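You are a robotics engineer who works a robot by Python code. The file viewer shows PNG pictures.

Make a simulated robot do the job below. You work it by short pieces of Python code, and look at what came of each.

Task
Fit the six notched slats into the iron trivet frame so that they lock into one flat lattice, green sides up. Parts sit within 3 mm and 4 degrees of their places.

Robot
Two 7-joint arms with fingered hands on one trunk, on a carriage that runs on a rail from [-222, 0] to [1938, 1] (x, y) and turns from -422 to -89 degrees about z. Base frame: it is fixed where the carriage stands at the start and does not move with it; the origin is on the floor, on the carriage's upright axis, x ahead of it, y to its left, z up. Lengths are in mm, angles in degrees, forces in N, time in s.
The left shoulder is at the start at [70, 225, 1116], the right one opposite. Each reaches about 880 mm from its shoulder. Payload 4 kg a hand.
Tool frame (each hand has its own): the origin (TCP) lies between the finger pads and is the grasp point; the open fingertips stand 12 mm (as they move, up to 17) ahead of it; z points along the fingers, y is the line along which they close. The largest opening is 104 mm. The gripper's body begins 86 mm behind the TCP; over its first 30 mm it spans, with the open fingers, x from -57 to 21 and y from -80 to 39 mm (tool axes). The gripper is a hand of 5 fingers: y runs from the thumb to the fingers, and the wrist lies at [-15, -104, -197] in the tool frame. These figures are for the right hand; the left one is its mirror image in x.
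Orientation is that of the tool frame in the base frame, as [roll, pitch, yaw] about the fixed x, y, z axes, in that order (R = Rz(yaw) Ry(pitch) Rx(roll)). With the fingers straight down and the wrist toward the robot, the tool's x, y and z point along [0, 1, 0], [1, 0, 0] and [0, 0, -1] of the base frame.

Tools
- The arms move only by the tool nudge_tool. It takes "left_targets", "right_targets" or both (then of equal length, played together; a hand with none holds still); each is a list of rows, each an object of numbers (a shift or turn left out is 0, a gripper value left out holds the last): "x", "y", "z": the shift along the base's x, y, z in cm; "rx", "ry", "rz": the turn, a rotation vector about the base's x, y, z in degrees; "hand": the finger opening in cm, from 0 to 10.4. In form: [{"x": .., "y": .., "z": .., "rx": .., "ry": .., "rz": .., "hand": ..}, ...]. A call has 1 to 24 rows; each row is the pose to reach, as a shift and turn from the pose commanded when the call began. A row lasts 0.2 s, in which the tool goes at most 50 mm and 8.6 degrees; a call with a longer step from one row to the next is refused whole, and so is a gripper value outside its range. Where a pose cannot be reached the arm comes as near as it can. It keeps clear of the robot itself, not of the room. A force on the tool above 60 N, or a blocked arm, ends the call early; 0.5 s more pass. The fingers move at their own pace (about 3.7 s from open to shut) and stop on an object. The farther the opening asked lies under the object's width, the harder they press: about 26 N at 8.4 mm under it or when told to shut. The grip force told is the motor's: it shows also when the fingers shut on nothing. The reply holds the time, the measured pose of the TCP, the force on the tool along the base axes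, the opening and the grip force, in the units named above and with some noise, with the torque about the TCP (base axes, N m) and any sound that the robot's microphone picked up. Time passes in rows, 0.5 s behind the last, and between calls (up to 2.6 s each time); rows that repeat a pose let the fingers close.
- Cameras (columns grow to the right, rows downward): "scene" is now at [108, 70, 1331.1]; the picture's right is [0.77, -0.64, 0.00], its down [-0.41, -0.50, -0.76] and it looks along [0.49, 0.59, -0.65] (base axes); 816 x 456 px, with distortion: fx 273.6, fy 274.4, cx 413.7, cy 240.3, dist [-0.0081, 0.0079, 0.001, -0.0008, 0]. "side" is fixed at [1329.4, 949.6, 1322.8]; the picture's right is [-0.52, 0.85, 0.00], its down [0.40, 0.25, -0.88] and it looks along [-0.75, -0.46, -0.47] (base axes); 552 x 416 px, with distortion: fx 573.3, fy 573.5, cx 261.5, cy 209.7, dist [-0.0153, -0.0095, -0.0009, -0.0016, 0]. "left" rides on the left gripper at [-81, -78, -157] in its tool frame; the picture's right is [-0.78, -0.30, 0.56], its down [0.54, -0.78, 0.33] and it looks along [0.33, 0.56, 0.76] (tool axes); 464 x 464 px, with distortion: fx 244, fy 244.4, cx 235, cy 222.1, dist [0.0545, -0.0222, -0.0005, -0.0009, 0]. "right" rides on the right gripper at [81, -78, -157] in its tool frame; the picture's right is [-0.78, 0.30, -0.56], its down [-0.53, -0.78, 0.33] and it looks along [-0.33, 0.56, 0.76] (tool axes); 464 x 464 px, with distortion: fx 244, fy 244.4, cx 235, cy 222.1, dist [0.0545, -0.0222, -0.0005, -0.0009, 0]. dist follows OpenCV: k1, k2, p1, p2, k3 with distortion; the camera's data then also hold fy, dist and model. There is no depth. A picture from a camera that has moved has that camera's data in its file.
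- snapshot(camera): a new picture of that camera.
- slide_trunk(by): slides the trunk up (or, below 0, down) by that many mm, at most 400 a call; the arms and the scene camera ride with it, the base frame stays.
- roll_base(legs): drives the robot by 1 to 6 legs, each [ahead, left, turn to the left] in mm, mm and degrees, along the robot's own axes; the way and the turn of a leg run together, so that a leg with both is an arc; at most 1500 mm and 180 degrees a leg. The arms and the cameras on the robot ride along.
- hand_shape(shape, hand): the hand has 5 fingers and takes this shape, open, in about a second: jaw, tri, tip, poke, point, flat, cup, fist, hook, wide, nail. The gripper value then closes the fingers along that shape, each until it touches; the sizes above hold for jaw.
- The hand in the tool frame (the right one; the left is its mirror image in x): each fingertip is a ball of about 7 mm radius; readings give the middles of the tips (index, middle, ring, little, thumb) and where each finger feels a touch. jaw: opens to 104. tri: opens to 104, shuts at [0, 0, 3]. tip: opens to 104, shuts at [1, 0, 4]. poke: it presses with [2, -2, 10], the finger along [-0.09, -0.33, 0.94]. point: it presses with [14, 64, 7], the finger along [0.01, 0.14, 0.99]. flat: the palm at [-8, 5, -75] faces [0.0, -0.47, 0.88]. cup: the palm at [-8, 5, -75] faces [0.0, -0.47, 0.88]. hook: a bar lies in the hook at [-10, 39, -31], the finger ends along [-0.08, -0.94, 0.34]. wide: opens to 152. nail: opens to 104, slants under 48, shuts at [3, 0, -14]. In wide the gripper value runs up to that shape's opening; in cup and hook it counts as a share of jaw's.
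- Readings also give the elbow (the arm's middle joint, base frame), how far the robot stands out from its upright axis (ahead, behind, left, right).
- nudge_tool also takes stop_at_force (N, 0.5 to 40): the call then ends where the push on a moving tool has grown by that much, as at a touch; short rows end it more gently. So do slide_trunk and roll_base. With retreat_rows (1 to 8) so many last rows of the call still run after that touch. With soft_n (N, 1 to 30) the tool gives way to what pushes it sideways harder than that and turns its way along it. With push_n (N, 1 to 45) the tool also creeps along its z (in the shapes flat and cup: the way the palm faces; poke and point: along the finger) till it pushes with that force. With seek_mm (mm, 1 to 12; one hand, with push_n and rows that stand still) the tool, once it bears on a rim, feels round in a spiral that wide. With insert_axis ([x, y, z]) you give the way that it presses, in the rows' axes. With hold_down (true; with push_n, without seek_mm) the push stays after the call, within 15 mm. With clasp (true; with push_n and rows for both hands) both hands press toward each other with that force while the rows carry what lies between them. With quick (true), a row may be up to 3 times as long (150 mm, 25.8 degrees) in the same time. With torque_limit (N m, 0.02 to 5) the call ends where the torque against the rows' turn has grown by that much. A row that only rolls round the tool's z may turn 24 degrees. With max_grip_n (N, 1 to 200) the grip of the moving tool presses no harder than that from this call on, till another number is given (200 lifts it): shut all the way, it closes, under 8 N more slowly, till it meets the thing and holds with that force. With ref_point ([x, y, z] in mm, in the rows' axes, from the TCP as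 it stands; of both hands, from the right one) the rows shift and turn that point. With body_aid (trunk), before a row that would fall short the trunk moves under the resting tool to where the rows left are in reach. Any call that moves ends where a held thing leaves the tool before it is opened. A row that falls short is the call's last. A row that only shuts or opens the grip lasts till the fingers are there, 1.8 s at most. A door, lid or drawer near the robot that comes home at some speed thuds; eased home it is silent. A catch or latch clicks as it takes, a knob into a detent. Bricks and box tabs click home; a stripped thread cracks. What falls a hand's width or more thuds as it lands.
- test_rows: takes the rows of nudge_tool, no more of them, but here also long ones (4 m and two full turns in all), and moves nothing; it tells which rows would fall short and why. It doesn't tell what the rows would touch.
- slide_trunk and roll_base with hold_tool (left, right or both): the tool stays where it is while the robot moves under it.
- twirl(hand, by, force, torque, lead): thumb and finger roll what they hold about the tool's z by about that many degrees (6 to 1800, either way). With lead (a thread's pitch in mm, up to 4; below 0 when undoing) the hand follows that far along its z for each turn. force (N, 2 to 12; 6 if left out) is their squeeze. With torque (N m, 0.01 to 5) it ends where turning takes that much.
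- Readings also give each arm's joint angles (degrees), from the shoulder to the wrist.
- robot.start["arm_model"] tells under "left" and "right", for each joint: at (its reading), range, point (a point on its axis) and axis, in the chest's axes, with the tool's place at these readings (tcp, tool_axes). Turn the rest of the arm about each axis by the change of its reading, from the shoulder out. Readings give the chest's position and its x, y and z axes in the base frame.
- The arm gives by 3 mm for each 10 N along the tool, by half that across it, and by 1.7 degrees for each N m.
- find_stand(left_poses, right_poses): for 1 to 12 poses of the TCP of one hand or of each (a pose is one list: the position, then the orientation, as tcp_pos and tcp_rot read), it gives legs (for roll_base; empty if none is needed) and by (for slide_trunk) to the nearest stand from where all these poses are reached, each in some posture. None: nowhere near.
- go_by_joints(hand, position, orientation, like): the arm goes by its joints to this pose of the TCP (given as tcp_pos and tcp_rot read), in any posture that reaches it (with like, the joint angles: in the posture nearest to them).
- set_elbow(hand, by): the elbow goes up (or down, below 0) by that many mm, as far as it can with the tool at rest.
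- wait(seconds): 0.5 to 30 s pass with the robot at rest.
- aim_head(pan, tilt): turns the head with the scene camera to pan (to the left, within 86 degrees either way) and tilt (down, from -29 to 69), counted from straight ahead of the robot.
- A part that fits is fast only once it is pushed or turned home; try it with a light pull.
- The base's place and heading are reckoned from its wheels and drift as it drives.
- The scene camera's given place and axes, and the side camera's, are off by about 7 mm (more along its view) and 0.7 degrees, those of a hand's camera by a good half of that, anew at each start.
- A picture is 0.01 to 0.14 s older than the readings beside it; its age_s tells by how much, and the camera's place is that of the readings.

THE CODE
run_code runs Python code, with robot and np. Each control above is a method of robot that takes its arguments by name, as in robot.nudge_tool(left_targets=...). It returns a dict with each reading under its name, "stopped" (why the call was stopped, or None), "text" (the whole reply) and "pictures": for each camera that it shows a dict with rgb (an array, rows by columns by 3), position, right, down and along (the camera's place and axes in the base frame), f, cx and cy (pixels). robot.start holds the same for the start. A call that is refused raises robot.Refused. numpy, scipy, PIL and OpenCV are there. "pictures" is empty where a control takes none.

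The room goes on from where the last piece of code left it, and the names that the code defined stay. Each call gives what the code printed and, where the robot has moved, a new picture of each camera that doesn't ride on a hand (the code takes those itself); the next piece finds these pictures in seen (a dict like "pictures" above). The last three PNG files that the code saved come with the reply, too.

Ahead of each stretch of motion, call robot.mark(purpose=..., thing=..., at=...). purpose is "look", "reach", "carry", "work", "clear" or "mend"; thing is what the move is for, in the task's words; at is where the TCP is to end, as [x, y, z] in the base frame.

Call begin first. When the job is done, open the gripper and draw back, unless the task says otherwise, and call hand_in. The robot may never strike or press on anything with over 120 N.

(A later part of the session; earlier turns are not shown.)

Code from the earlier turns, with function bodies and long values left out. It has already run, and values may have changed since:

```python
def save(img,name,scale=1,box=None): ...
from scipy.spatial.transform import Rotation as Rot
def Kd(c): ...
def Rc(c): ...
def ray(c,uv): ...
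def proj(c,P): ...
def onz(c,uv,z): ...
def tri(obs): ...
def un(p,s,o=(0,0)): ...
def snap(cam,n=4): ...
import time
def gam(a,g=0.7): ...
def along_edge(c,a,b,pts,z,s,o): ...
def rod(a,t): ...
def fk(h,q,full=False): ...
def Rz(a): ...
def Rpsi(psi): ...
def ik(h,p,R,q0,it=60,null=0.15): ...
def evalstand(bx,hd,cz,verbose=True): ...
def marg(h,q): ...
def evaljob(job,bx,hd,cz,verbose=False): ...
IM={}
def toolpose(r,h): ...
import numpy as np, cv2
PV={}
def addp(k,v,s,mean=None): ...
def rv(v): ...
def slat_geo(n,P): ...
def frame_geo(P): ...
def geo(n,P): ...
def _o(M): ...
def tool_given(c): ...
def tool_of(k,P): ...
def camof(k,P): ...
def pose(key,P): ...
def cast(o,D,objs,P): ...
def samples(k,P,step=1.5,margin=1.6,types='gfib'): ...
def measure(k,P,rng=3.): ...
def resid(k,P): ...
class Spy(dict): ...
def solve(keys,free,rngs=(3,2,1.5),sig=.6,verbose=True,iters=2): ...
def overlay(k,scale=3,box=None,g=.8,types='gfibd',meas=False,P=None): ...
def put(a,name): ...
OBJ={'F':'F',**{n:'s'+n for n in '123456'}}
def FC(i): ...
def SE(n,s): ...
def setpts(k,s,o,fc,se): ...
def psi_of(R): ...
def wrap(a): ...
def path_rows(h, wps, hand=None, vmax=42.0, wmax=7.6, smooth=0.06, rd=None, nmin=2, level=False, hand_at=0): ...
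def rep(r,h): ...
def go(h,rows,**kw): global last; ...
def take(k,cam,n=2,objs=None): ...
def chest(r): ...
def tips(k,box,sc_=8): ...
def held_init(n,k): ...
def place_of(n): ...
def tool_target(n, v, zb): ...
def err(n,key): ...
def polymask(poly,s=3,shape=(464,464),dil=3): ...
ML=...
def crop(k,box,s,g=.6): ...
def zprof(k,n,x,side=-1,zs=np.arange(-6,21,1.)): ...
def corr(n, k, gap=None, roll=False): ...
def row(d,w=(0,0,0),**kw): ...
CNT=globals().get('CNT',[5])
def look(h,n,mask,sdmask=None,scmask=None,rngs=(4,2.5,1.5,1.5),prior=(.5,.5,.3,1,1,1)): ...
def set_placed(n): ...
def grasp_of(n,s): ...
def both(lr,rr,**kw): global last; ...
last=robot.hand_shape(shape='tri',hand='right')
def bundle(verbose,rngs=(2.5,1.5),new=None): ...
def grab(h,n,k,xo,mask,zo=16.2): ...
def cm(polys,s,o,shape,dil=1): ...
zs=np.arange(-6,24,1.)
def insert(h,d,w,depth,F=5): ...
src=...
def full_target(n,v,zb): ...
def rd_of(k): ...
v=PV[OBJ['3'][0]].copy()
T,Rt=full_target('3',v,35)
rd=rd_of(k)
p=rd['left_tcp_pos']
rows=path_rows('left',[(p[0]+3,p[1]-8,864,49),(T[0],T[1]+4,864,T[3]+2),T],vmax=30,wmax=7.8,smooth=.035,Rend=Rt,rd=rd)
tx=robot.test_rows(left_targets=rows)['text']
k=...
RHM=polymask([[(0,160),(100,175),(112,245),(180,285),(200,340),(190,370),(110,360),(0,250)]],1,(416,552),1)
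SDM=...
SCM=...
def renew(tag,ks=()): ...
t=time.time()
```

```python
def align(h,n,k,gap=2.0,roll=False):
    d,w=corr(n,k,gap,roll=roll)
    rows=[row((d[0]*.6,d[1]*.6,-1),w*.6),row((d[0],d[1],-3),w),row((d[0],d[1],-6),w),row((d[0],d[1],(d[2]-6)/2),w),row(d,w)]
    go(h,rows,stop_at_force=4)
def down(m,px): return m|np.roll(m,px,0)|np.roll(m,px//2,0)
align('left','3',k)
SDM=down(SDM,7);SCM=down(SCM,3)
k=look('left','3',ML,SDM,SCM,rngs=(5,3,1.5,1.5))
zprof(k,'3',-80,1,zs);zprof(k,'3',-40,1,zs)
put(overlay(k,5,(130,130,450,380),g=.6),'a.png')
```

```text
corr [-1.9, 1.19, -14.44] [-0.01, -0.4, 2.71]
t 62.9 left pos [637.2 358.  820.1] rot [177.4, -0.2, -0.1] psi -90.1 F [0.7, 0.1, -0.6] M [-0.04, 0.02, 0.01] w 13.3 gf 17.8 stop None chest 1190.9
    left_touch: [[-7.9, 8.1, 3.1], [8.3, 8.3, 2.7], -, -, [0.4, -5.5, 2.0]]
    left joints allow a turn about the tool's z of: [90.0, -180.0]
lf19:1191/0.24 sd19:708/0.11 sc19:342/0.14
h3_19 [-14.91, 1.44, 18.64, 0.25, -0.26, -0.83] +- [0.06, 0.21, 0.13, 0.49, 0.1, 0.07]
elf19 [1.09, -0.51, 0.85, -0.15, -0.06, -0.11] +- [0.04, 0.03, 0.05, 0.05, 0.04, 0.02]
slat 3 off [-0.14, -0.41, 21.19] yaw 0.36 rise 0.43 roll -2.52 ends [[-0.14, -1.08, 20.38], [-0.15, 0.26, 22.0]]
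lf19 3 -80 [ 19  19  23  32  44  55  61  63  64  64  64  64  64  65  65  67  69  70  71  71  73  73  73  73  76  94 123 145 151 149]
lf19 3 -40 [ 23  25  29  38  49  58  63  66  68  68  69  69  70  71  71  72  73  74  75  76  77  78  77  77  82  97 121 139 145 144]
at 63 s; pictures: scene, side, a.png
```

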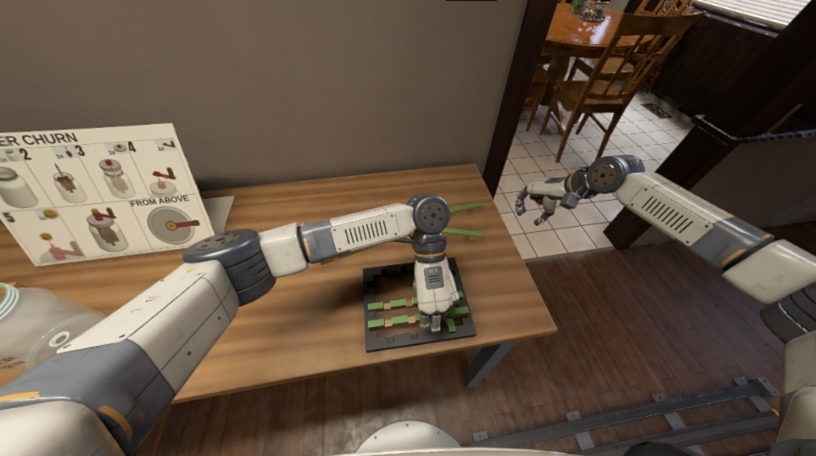

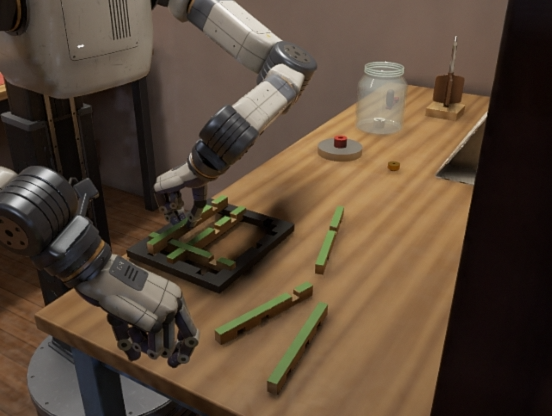

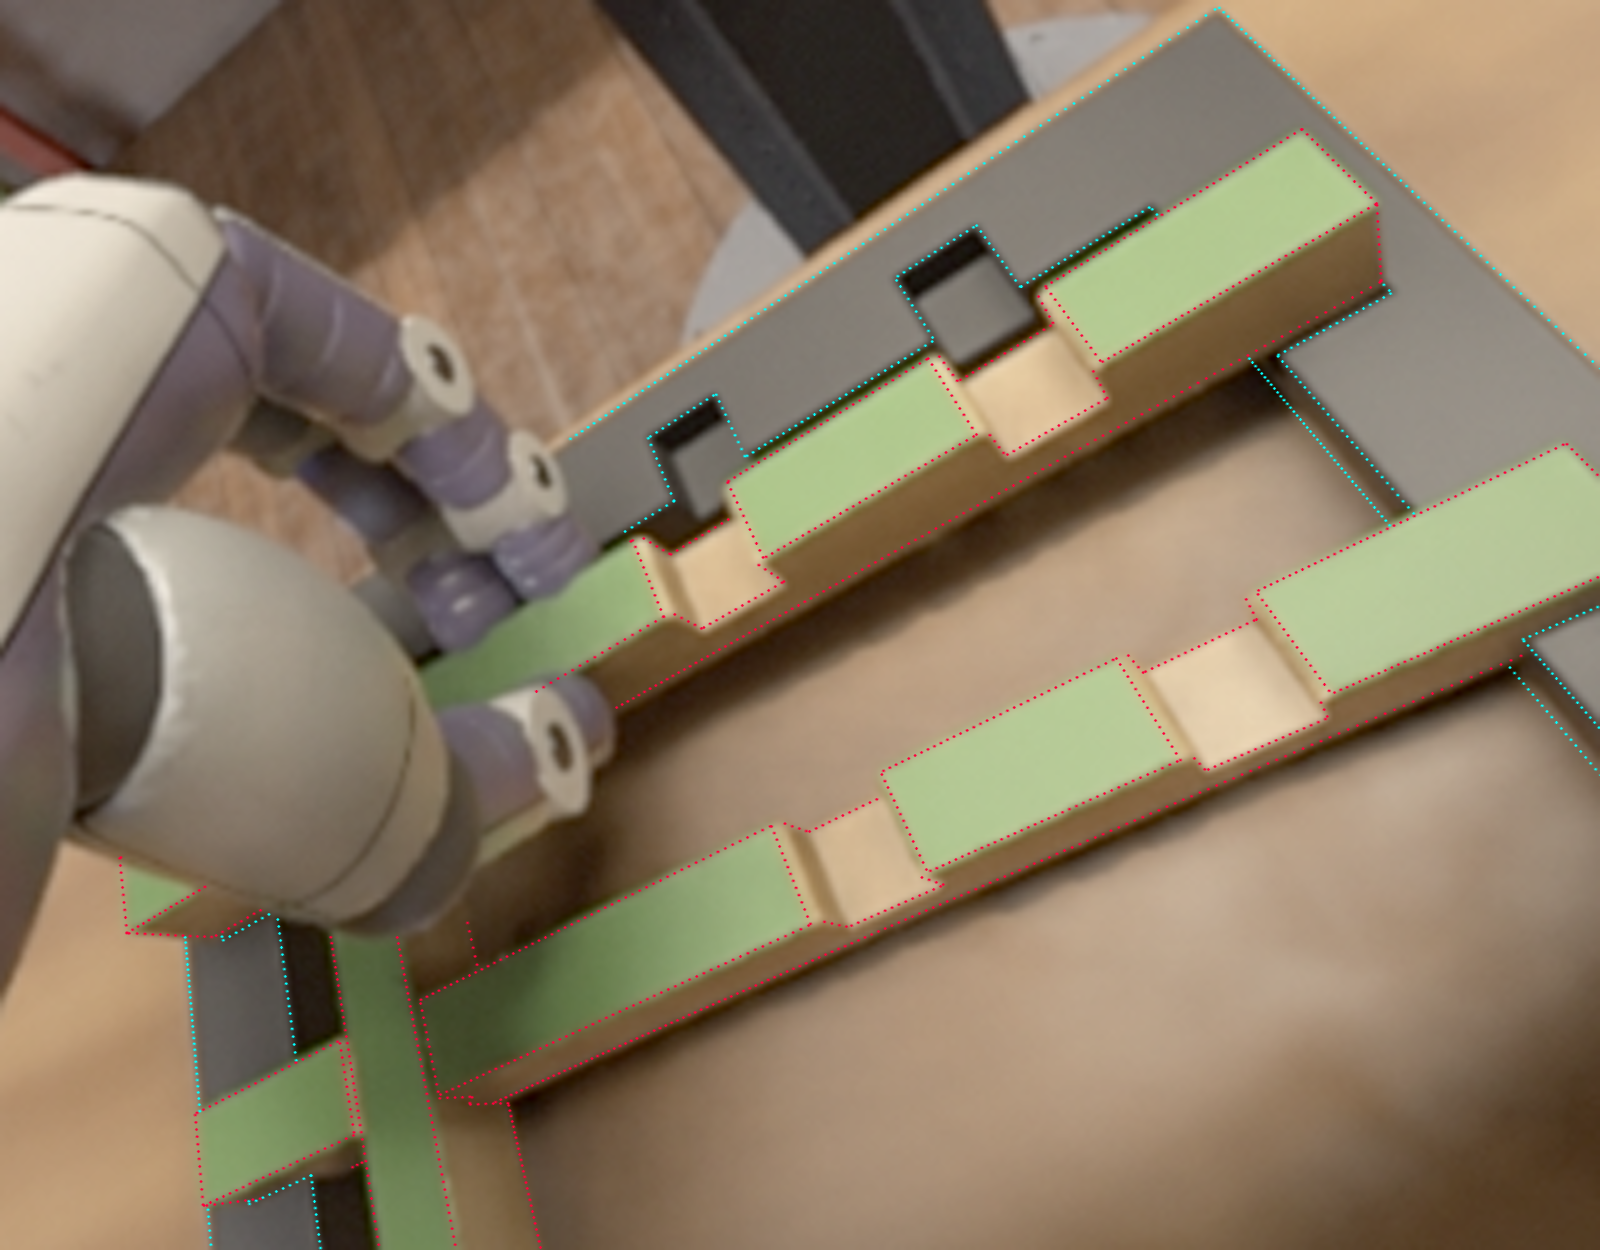

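```python
src=open('vis.py').read()
src=src.replace("for a,b in zip(pr,pr[1:]): E.append(((a[0],y,a[1]),(b[0],y,b[1])));T.append('d')","for a,b in zip(pr,pr[1:]): E.append(((a[0],y,a[1]),(b[0],y,b[1])));T.append('u' if a[1]==0 and b[1]==0 else 'd')")
src=src.replace("margin=1.6,types='gfi'","margin=1.6,types='gfiu'").replace("types='gfibd'","types='gfidu'")
src=src.replace("        ok&=(wi==n)\n","        und=T=='u';ok&=np.where(und,isinstance(objs[n],tuple) and IM[k]['cam']!='scene',wi==n)\n        CL=np.clip(C,0,None)**2.2;CL=CL/(2.2*np.maximum(CL.mean((1,2),keepdims=True),200)**(1.2/2.2))\n")
src=src.replace("-C[...,2]*2,C[...,0]*1.0-C[...,2]*0.6)","-CL[...,2]*2,CL[...,0]*1.0-CL[...,2]*0.6)")
src=src.replace("            sig=C[...,0]-C[...,1]\n","            sig=CL[...,0]-CL[...,1]\n            lum=CL@np.array([.4,.5,.1]);sg=np.sign(lum[:,(s>.5)&(s<2.5)].mean(1)-lum[:,(s<-.5)&(s>-2.5)].mean(1));sig=np.where(und[:,None],lum*sg[:,None]*.6,sig)\n")
src=src.replace("ok&=(ci[:,1]>ci[:,0]+2)&(ci[:,1]>1.25*ci[:,2])&((co[:,0]>1.2*co[:,2])|(w2=='F'))","ok&=und|((ci[:,1]>ci[:,0]+2)&(ci[:,1]>1.25*ci[:,2])&((co[:,0]>1.2*co[:,2])|(w2=='F')))")
src=src.replace("np.where(T=='w',b[2],b[1]))","np.where(T=='w',b[2],np.where(T=='u',0,b[1])))")
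open('vis.py','w').write(src);exec(src)
bundle(['table','F','p2b','p6b','mleft','slat','long','short','frame','h3_19','bleft','bright','bside','bscene'],rngs=(2,1.5,1.5))
for kk,n in (('lf6','2'),('lf7','2'),('rt12','6'),('rt13','6'),('lf18','3'),('lf19','3'),('lf19','2'),('lf19','6')): print(kk,end=' ');err(n,IM[kk]['objs'][n])
put(overlay(k,5,(130,130,450,380),g=.6,meas=True,types=''),'a.png')
```

```text
sd0:960/0.10 sc0:412/0.34 lf0:532/0.11 rt0:113/0.15 sc1:641/0.16 lf1:341/0.11 rt1:828/0.12 rt2:578/0.12 lf2:795/0.14 lf3:695/0.13 lf4:652/0.15 lf5:1670/0.17 sc5:466/0.15 sd5:760/0.11 lf6:1672/0.16 sd6:754/0.11 lf7:1646/0.18 sd7:757/0.11 lf8:257/0.10 rt8:505/0.14 sc8:592/0.13 rt9:464/0.08 rt10:1187/0.11 sc10:494/0.17 sd10:722/0.11 rt11:1056/0.10 sd11:713/0.11 sc11:484/0.16 rt12:1070/0.11 sd12:710/0.10 sc12:482/0.15 rt13:1078/0.11 sd13:663/0.10 sc13:481/0.17 lf14:260/0.10 sc14:649/0.16 sd14:778/0.10 lf16:234/0.08 sd16:814/0.11 sc16:649/0.16 lf17:331/0.09 sd17:794/0.10 sc17:648/0.16 lf18:1243/0.15 sd18:733/0.13 sc18:369/0.22 lf19:1294/0.15 sd19:722/0.13 sc19:340/0.21
table [780.39, 0.01, -0.01] +- [0.23, 0.03, 0.03]
slat [13.34, 20.29, 17.1, 14.6] +- [0.03, 0.02, 0.04, 0.5]
long [215.96, -66.19, -16.04, 66.14] +- [0.19, 0.07, 0.04, 0.07]
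short [179.74, -53.04, -9.03, 53.04] +- [0.17, 0.06, 0.09, 0.07]
frame [236.45, 200.45, 24.01, 18.69, 14.8, 14.61, 9.1] +- [0.2, 0.17, 0.05, 0.06, 0.07, 0.05, 1.0]
F [622.58, 409.56, -1.43] +- [0.23, 0.22, 0.05]
bscene [0.06, 0.13, -0.06] +- [0.01, 0.02, 0.07]
bside [-0.09, 0.06, -0.16] +- [0.01, 0.03, 0.03]
mleft [-1.47, 3.34, -0.49, 0.09, -0.17, -0.12] +- [0.24, 0.23, 0.21, 0.05, 0.05, 0.05]
bleft [0.0, 0.29, -0.45] +- [0.01, 0.04, 0.03]
bright [0.01, 0.29, -0.33] +- [0.02, 0.04, 0.04]
p2b [0.47, -8.96, 8.94, -0.13, 0.03, -0.0] +- [0.05, 0.11, 0.08, 0.24, 0.05, 0.03]
p6b [66.32, 0.41, 8.84, 0.14, -0.02, 90.02] +- [0.11, 0.09, 0.07, 0.23, 0.06, 0.06]
h3_19 [-14.77, 0.76, 18.8, 3.19, -0.42, -0.81] +- [0.19, 0.2, 0.17, 0.2, 0.1, 0.09]
lf6 slat 2 off [0.14, 0.46, 19.98] yaw -0.01 rise -0.08 roll 0.35 ends [[0.14, 0.48, 20.13], [0.14, 0.43, 19.83]]
lf7 slat 2 off [-0.21, 0.04, 9.01] yaw -0.01 rise -0.08 roll 0.67 ends [[-0.21, 0.06, 9.17], [-0.21, 0.02, 8.85]]
rt12 slat 6 off [0.89, 0.16, 20.23] yaw -0.21 rise 0.22 roll -0.98 ends [[0.56, 0.16, 19.88], [1.23, 0.16, 20.58]]
rt13 slat 6 off [-0.05, 0.33, 8.85] yaw -0.08 rise 0.25 roll 0.73 ends [[-0.18, 0.34, 8.47], [0.07, 0.33, 9.24]]
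lf18 slat 3 off [1.83, 0.39, 35.41] yaw -2.76 rise -0.32 roll 0.81 ends [[1.96, 5.58, 36.01], [1.7, -4.8, 34.8]]
lf19 slat 3 off [-0.05, 0.58, 20.91] yaw 0.34 rise 0.48 roll 0.44 ends [[-0.04, -0.06, 20.01], [-0.05, 1.22, 21.8]]
lf19 slat 2 off [0.47, 0.07, 8.94] yaw -0.00 rise -0.03 roll -0.13 ends [[0.47, 0.07, 8.99], [0.47, 0.07, 8.89]]
lf19 slat 6 off [0.18, 0.41, 8.84] yaw 0.02 rise 0.02 roll 0.14 ends [[0.21, 0.41, 8.81], [0.15, 0.41, 8.88]]
at 63 s; pictures: a.png
```

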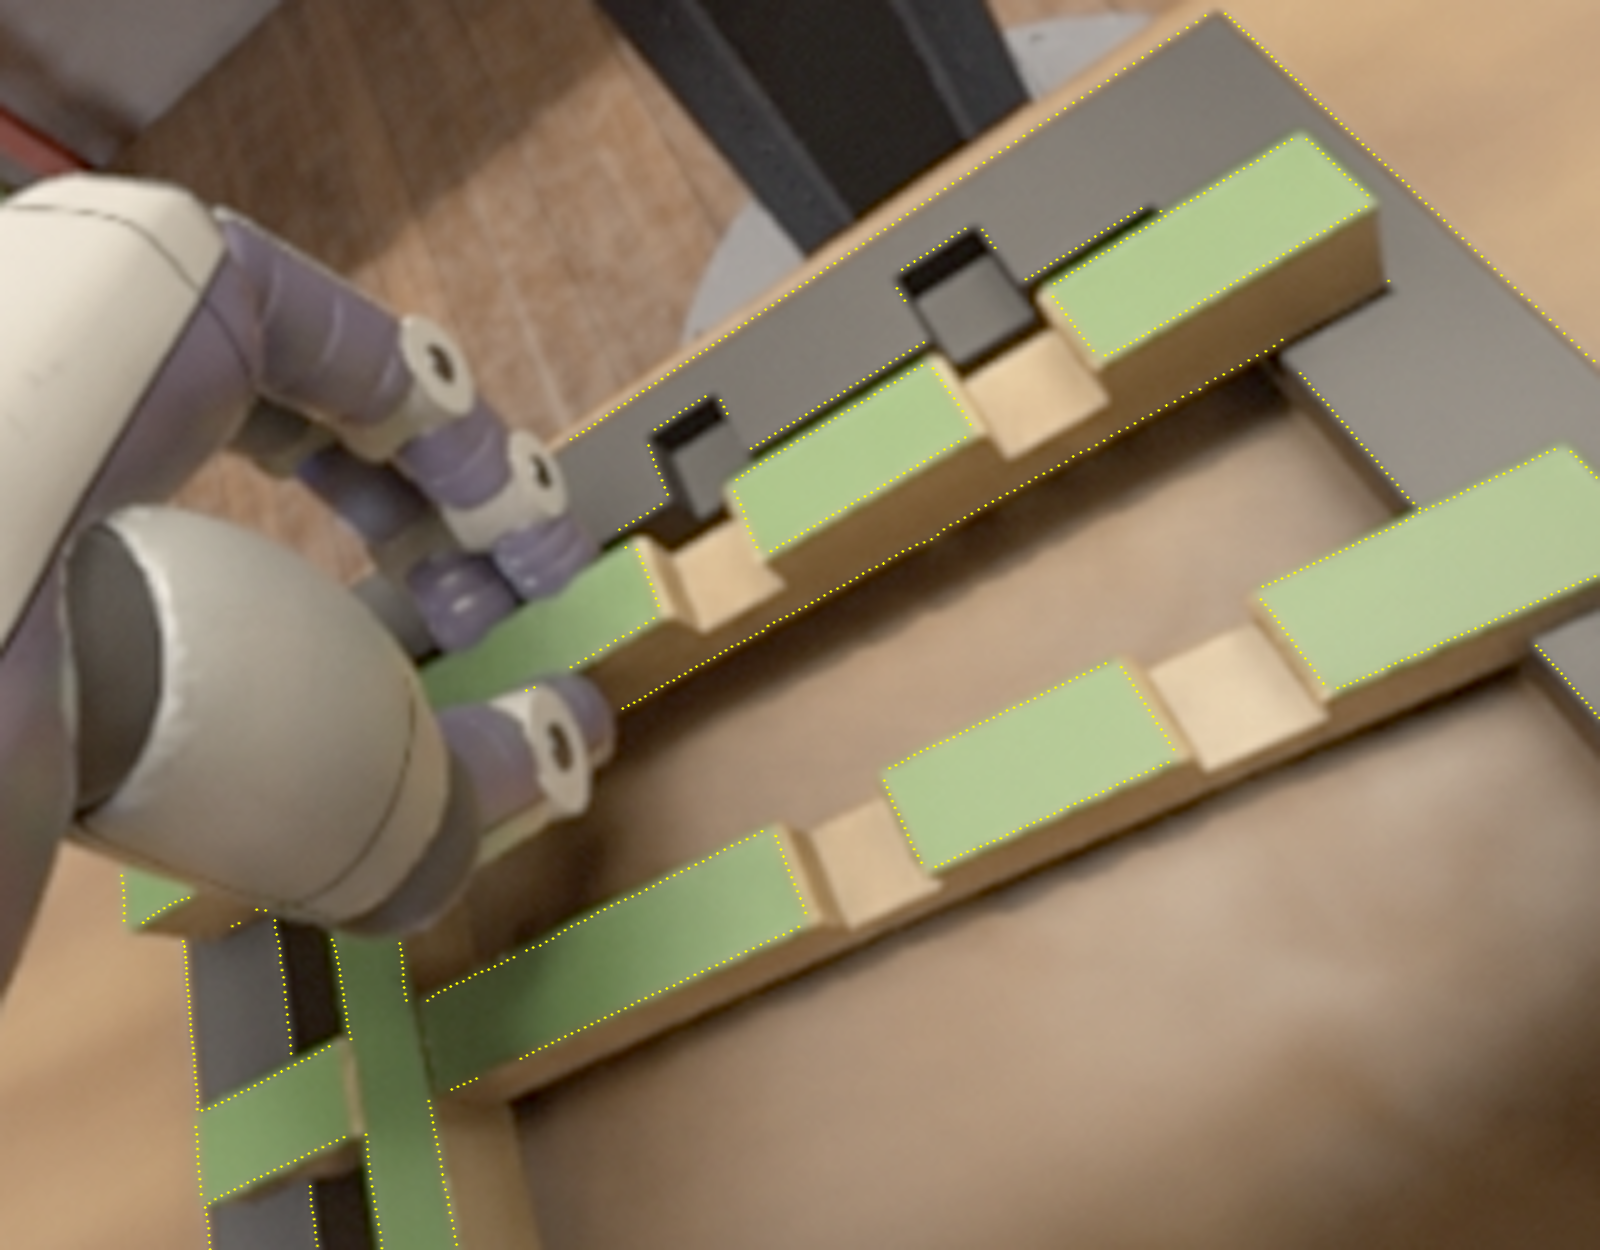

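```python
src=open('vis.py').read().replace("    for y in (-w/2,w/2):\n","    for y in (-w/2-.3,w/2+.3):\n");open('vis.py','w').write(src);exec(src)
solve(['lf19','sd19','sc19'],['h3_19','elf19','esc19'],rngs=(1.5,),verbose=False);err('3',OBJ['3'])
d,w=corr('3',k,1.2);d[0]+=.15
go('left',[row(d*.7,w*.7),row(d,w)])
k=look('left','3',ML,SDM,SCM,rngs=(3,1.5,1.5))
```

```text
slat 3 off [-0.03, 0.26, 20.88] yaw 0.34 rise 0.51 roll -0.33 ends [[-0.03, -0.39, 19.93], [-0.04, 0.91, 21.84]]
corr [0.2, -0.35, -1.12] [0.01, 0.51, -0.34]
t 63.7 left pos [637.4 359.3 820.2] rot [177.5, 0.4, -0.2] psi -90.2 F [-0.1, -0.8, -0.8] M [0.0, 0.01, 0.0] w 13.3 gf 18.2 stop None chest 1190.9
    left_touch: [[-7.7, 8.8, 3.0], [9.1, 8.0, 3.2], -, -, [0.2, -6.3, 2.1]]
    left joints allow a turn about the tool's z of: [90.0, -180.0]
lf20:1298/0.18 sd20:732/0.13 sc20:338/0.23
h3_20 [-14.77, 1.06, 18.85, 2.46, -0.49, -0.78] +- [0.06, 0.08, 0.12, 0.19, 0.09, 0.06]
elf20 [-0.05, 1.15, -0.1, -0.04, 0.08, -0.15] +- [0.03, 0.03, 0.04, 0.04, 0.04, 0.02]
slat 3 off [-0.1, 0.22, 19.77] yaw 0.37 rise 0.05 roll -0.21 ends [[-0.1, -0.47, 19.67], [-0.1, 0.92, 19.87]]
at 64 s; pictures: scene, side
```

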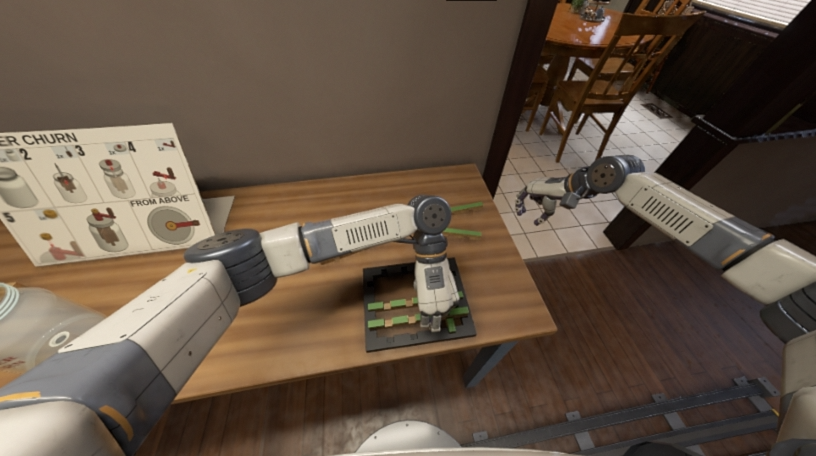

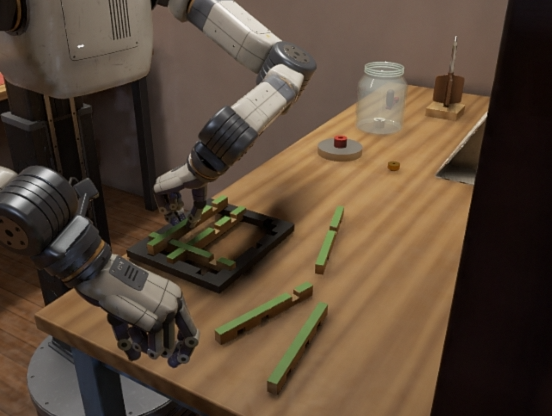

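```python
d,w=corr('3',k,0.9);d[0]+=.1;d[1]+=.1
go('left',[row(d*.7,w*.7),row(d,w)])
k=look('left','3',ML,SDM,SCM,rngs=(3,1.5,1.5))
```

```text
corr [0.12, -0.32, -0.19] [0.0, 0.05, -0.37]
t 64.1 left pos [637.2 357.2 818.3] rot [177.5, 0.4, -0.6] psi -90.6 F [-0.3, 0.5, -0.6] M [-0.04, 0.0, 0.02] w 13.3 gf 17.9 stop None chest 1190.9
    left_touch: [[-8.1, 8.1, 2.9], [9.4, 8.2, 3.7], -, -, [1.0, -6.0, 1.8]]
    left joints allow a turn about the tool's z of: [90.0, -180.0]
lf21:1299/0.18 sd21:734/0.13 sc21:339/0.22
h3_21 [-14.76, 1.08, 18.86, 2.46, -0.47, -0.79] +- [0.06, 0.08, 0.12, 0.19, 0.09, 0.06]
elf21 [0.3, 0.31, 0.24, -0.11, 0.08, -0.15] +- [0.03, 0.03, 0.04, 0.04, 0.04, 0.02]
slat 3 off [-0.09, -0.62, 19.58] yaw -0.11 rise 0.08 roll -0.22 ends [[-0.09, -0.41, 19.42], [-0.09, -0.84, 19.74]]
at 64 s; pictures: scene, side
```

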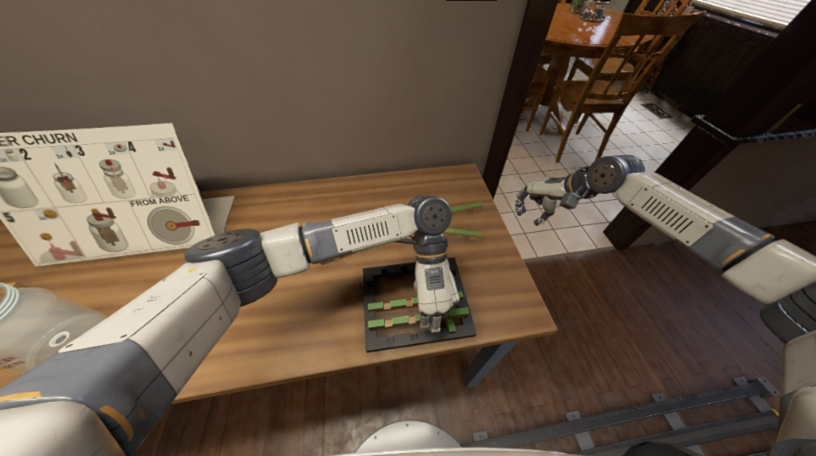

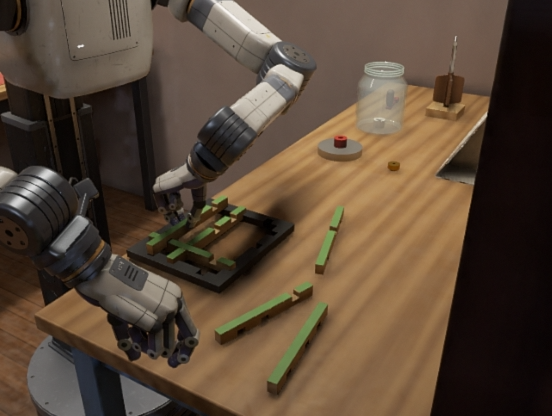

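```python
rows=[row((.1,y,-z)) for y,z in ((.65,0),(.75,.6),(.9,1.5),(.95,2.6),(.8,4.5),(.75,6.5),(.75,8.2),(.75,9.7),(.75,10.9),(.75,11.9))]
go('left',rows,stop_at_force=5)
SDM=down(SDM,5);SCM=down(SCM,3)
k=look('left','3',ML,SDM,SCM,rngs=(5,3,1.5,1.5))
put(overlay(k,5,(130,130,450,380),g=.6),'a.png')
```

```text
t 66.3 left pos [638.2 357.5 814.3] rot [177.6, 0.3, -0.7] psi -90.7 F [-0.3, -0.3, 1.5] M [0.0, -0.03, -0.01] w 13.5 gf 17.2 stop stopped in row 8 (left hand): the force on the tool changed by as much as was asked; the commanded pose now lies on the row's line, as far along as the tool got chest 1190.8
    left_touch: [[-7.9, 7.8, 3.2], [9.0, 8.0, 2.8], -, -, [0.2, -6.4, 2.0]]
    left joints allow a turn about the tool's z of: [90.0, -180.0]
    stopped in row 8 (left hand): the force on the tool changed by as much as was asked; the commanded pose now lies on the row's line, as far along as the tool got
lf22:1307/0.20 sd22:713/0.13 sc22:333/0.21
h3_22 [-14.19, 1.04, 19.28, 2.44, -3.13, -0.4] +- [0.06, 0.08, 0.12, 0.19, 0.1, 0.06]
elf22 [1.92, -0.36, -0.28, -0.26, 0.06, -0.1] +- [0.03, 0.03, 0.04, 0.04, 0.04, 0.02]
slat 3 off [0.88, -0.1, 14.23] yaw 0.25 rise 2.77 roll -0.23 ends [[1.0, -0.58, 9.01], [0.75, 0.38, 19.45]]
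at 66 s; pictures: scene, side, a.png
```

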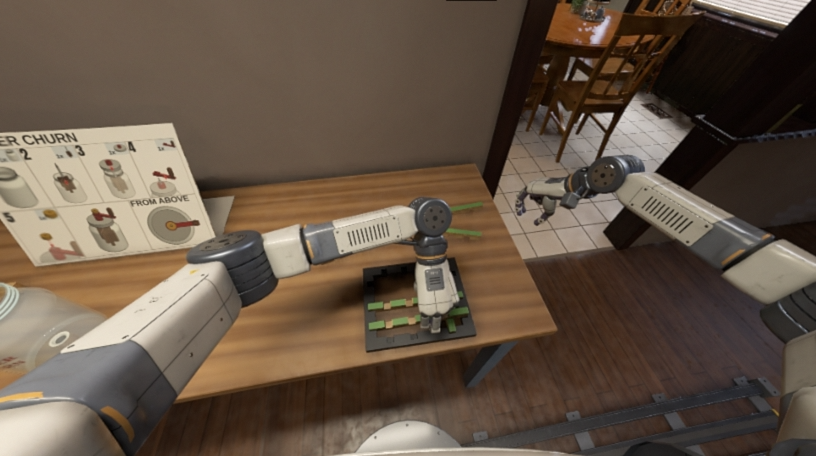

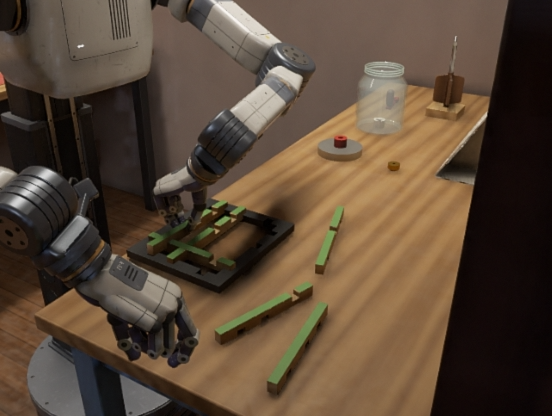

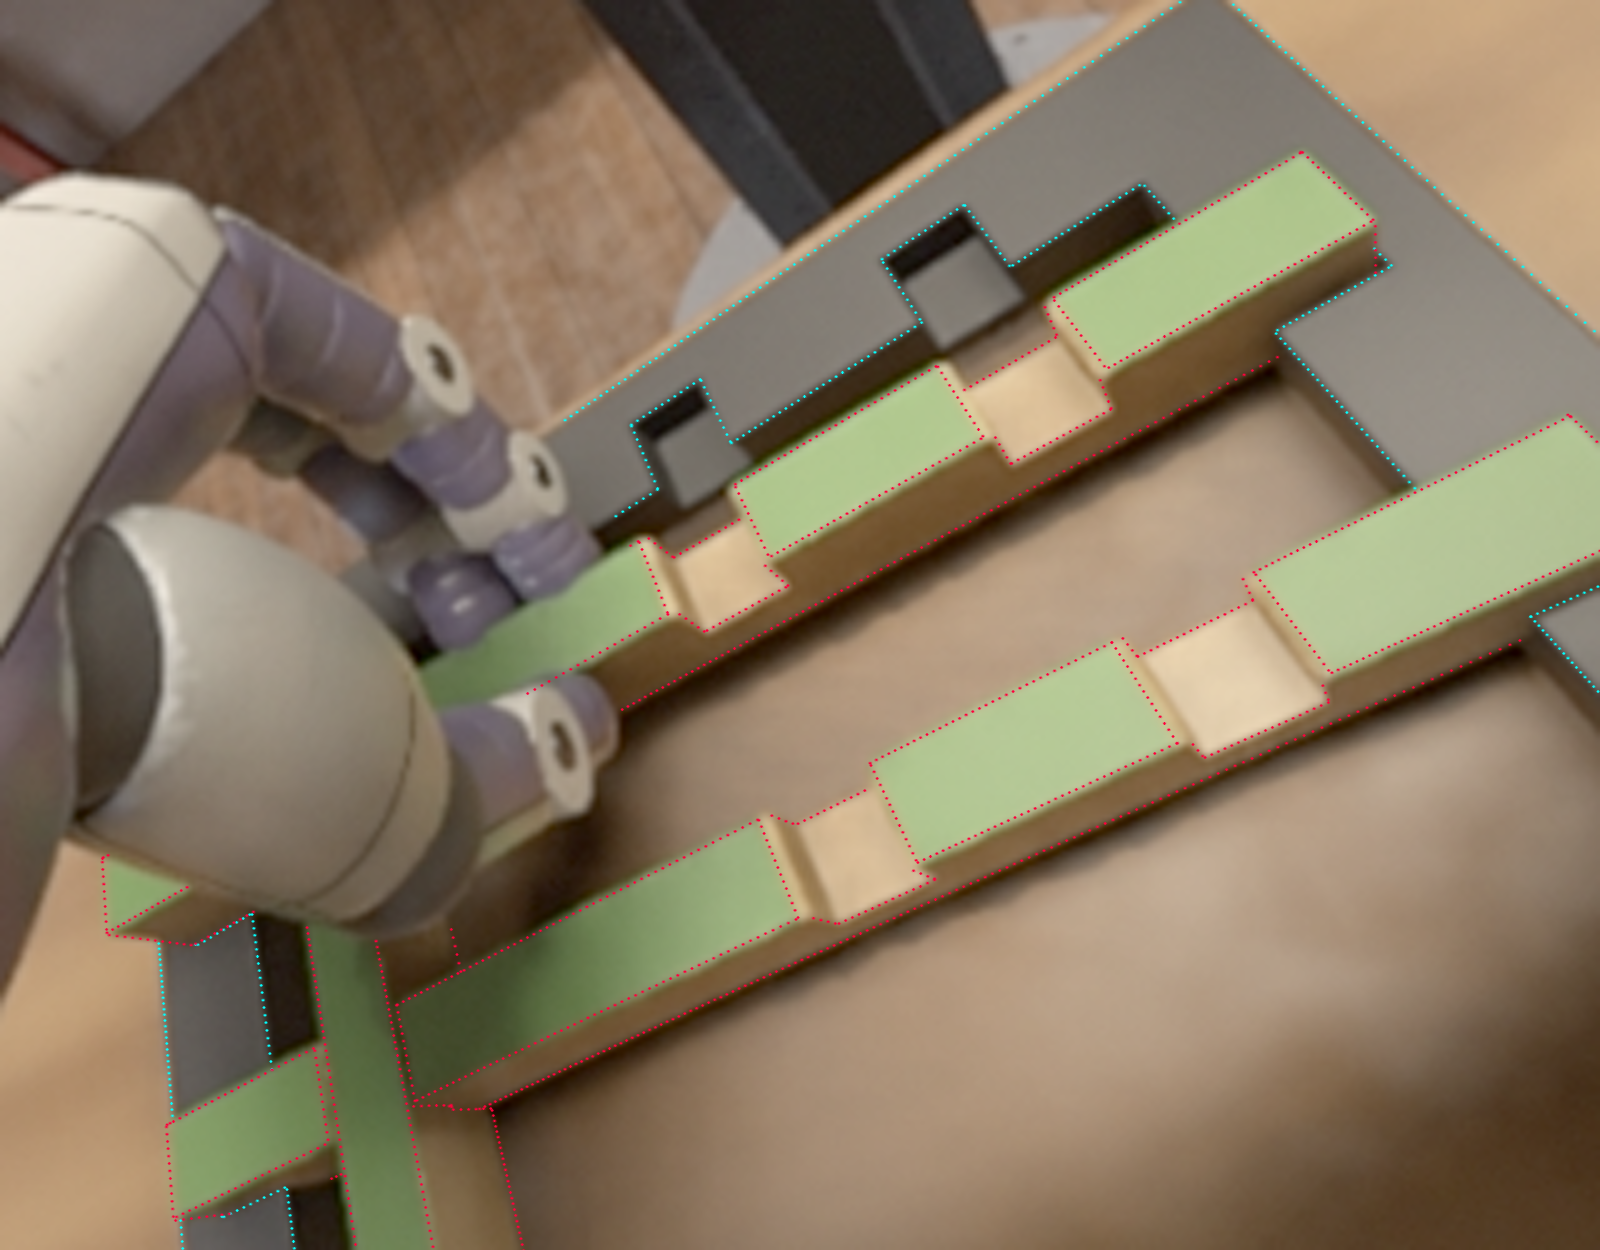

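```python
robot.mark(purpose="mend",thing="long slat with two top notches",at=[637,357,808])
rows=[row(d_) for d_ in ((-.7,-.3,0),(-1.2,-.45,-.3),(-1.3,-.45,-1),(-1.2,-.3,-2),(-1.1,-.2,-3.5),(-1,-.1,-5),(-1,-.1,-6.2),(-1,-.1,-7))]
go('left',rows,stop_at_force=6)
k=look('left','3',ML,SDM,SCM,rngs=(5,3,1.5,1.5),prior=(1,1,1,2,3,1))
put(overlay(k,5,(130,130,450,380),g=.6),'a.png')
```

```text
t 68.0 left pos [637.4 356.8 813.7] rot [177.6, 0.3, -0.8] psi -90.8 F [-0.4, -0.4, 1.2] M [-0.04, -0.06, -0.02] w 13.5 gf 17.8 stop stopped in row 6 (left hand): the force on the tool changed by as much as was asked; the commanded pose now lies on the row's line, as far along as the tool got chest 1190.8
    left_touch: [[-7.7, 8.2, 3.1], [8.5, 7.6, 3.5], -, -, [0.3, -6.5, 1.5]]
    left joints allow a turn about the tool's z of: [90.0, -180.0]
    stopped in row 6 (left hand): the force on the tool changed by as much as was asked; the commanded pose now lies on the row's line, as far along as the tool got
lf23:1310/0.20 sd23:709/0.13 sc23:332/0.24
h3_23 [-14.2, 1.2, 19.44, 2.37, -3.24, -0.35] +- [0.06, 0.09, 0.14, 0.2, 0.1, 0.06]
elf23 [-0.61, 0.37, 0.35, -0.13, 0.27, -0.17] +- [0.03, 0.03, 0.04, 0.04, 0.04, 0.02]
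slat 3 off [0.43, -0.14, 14.13] yaw 0.27 rise 2.73 roll -0.24 ends [[0.55, -0.64, 8.98], [0.3, 0.36, 19.27]]
at 68 s; pictures: scene, side, a.png
```

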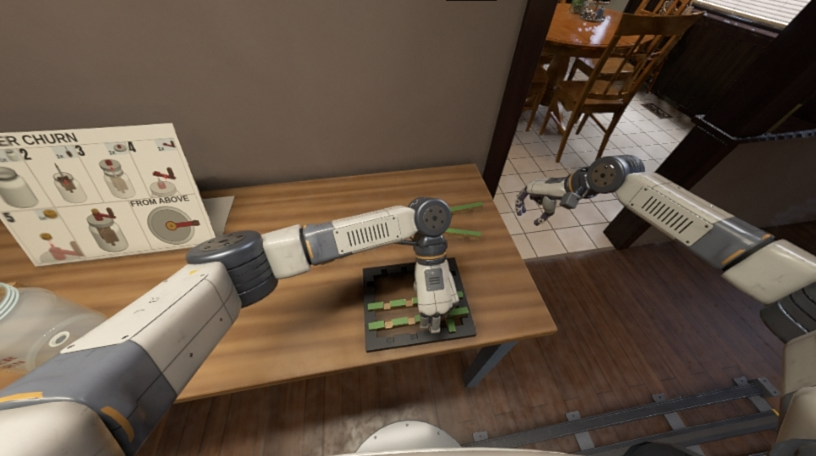

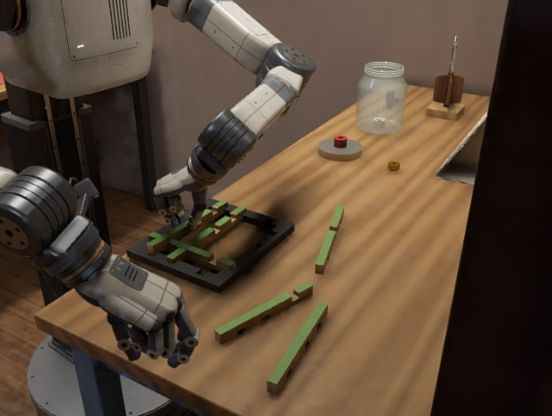

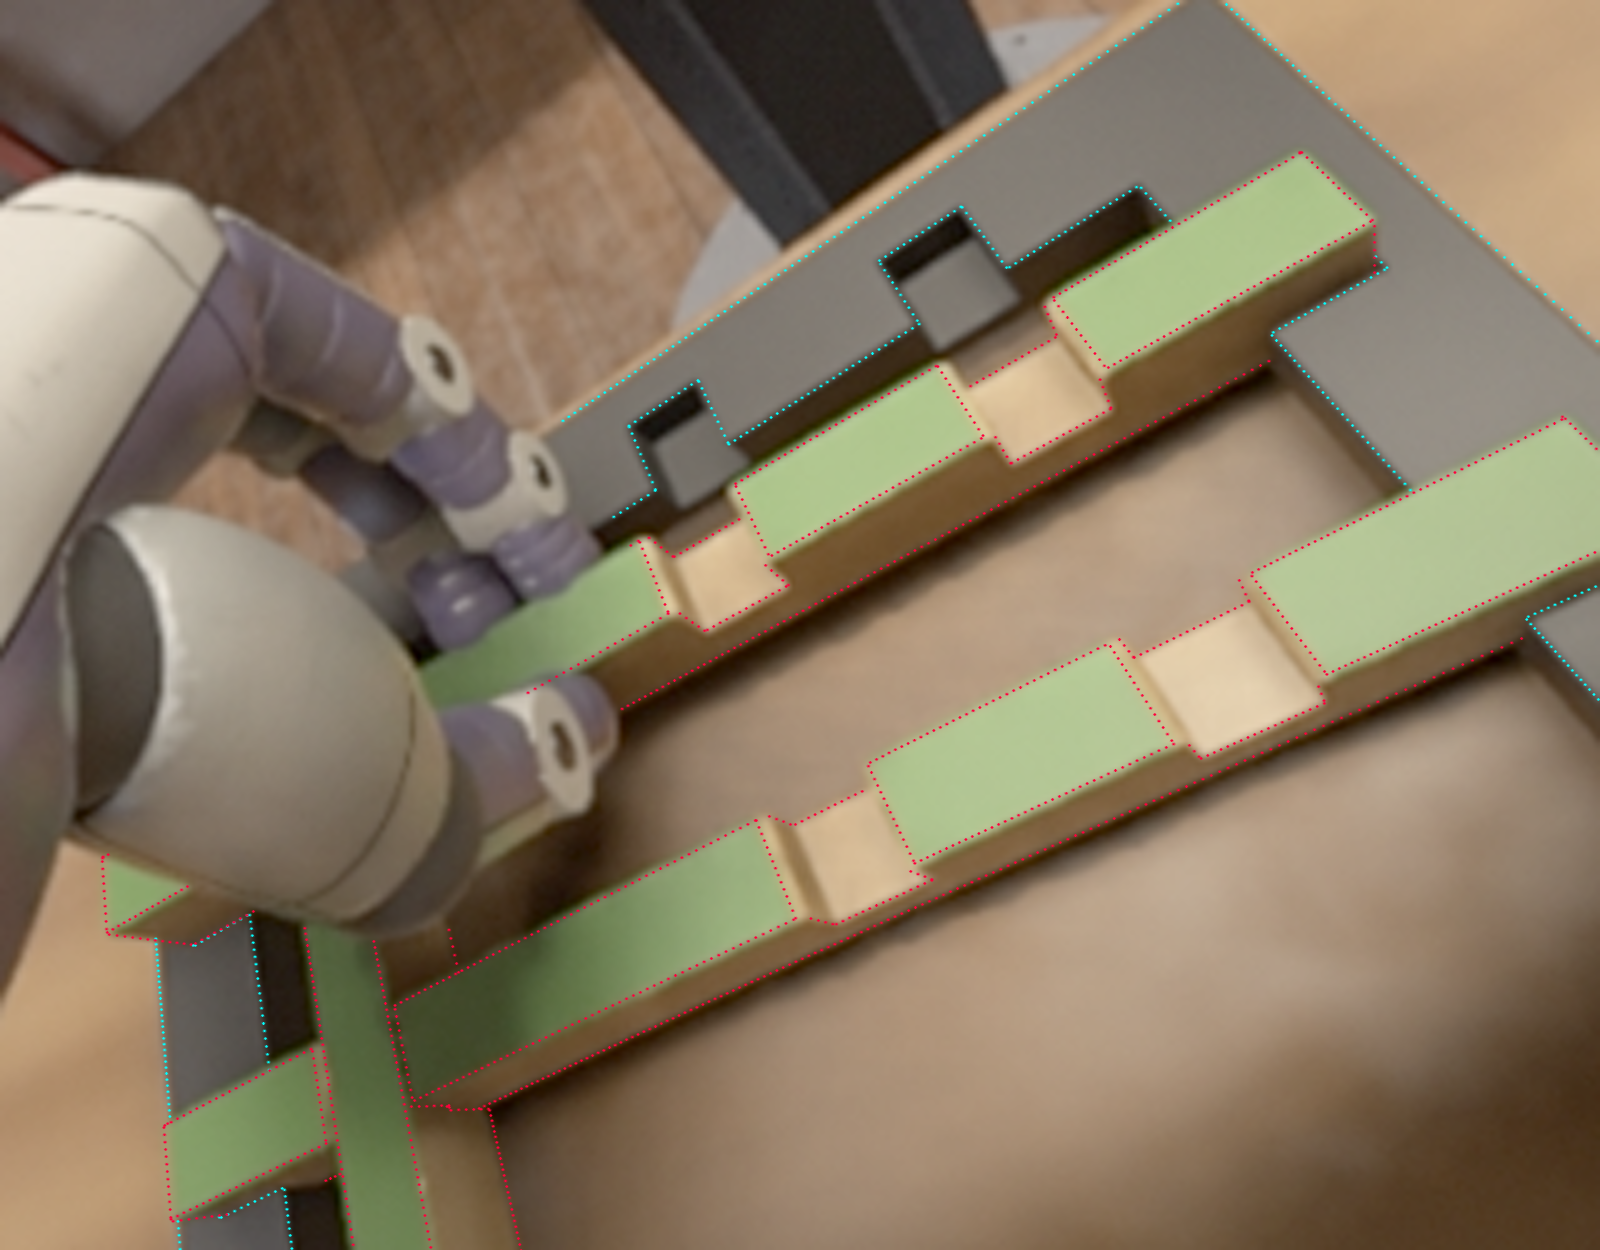

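```python
rows=[row(d_,(0,0,a)) for d_,a in (((-.3,-.5,-.4),-.1),((-.5,-1.0,-.9),-.2),((-.5,-1.4,-1.4),-.3),((-.5,-1.6,-2),-.35),((-.4,-1.2,-3),-.3),((-.3,-.8,-4.3),-.3),((-.3,-.6,-5.5),-.3),((-.3,-.5,-6.4),-.3),((-.3,-.5,-7),-.3))]
go('left',rows,stop_at_force=6)
k=look('left','3',ML,SDM,SCM,rngs=(5,3,1.5,1.5),prior=(1,1,1,2,3,1))
put(overlay(k,5,(130,130,450,380),g=.6),'a.png')
```

```text
t 70.0 left pos [637.8 357.4 807.6] rot [177.6, 0.8, -1.1] psi -91.1 F [1.7, -0.4, 4.9] M [-0.01, 0.0, -0.02] w 13.4 gf 18.3 stop None chest 1191.0
    left_touch: [[-8.2, 7.3, 2.8], [9.2, 7.7, 2.5], -, -, [-0.6, -5.9, 1.9]]
    left joints allow a turn about the tool's z of: [90.0, -190.0]
lf24:1312/0.21 sd24:702/0.13 sc24:332/0.20
h3_24 [-14.58, 1.42, 18.61, 1.46, -1.0, -0.18] +- [0.06, 0.09, 0.14, 0.19, 0.09, 0.06]
elf24 [0.87, 0.08, -0.38, -0.08, 0.17, -0.13] +- [0.03, 0.03, 0.04, 0.04, 0.03, 0.02]
slat 3 off [-0.03, -0.8, 8.88] yaw -0.01 rise 0.02 roll -1.10 ends [[-0.03, -0.78, 8.85], [-0.03, -0.81, 8.91]]
at 70 s; pictures: scene, side, a.png
```

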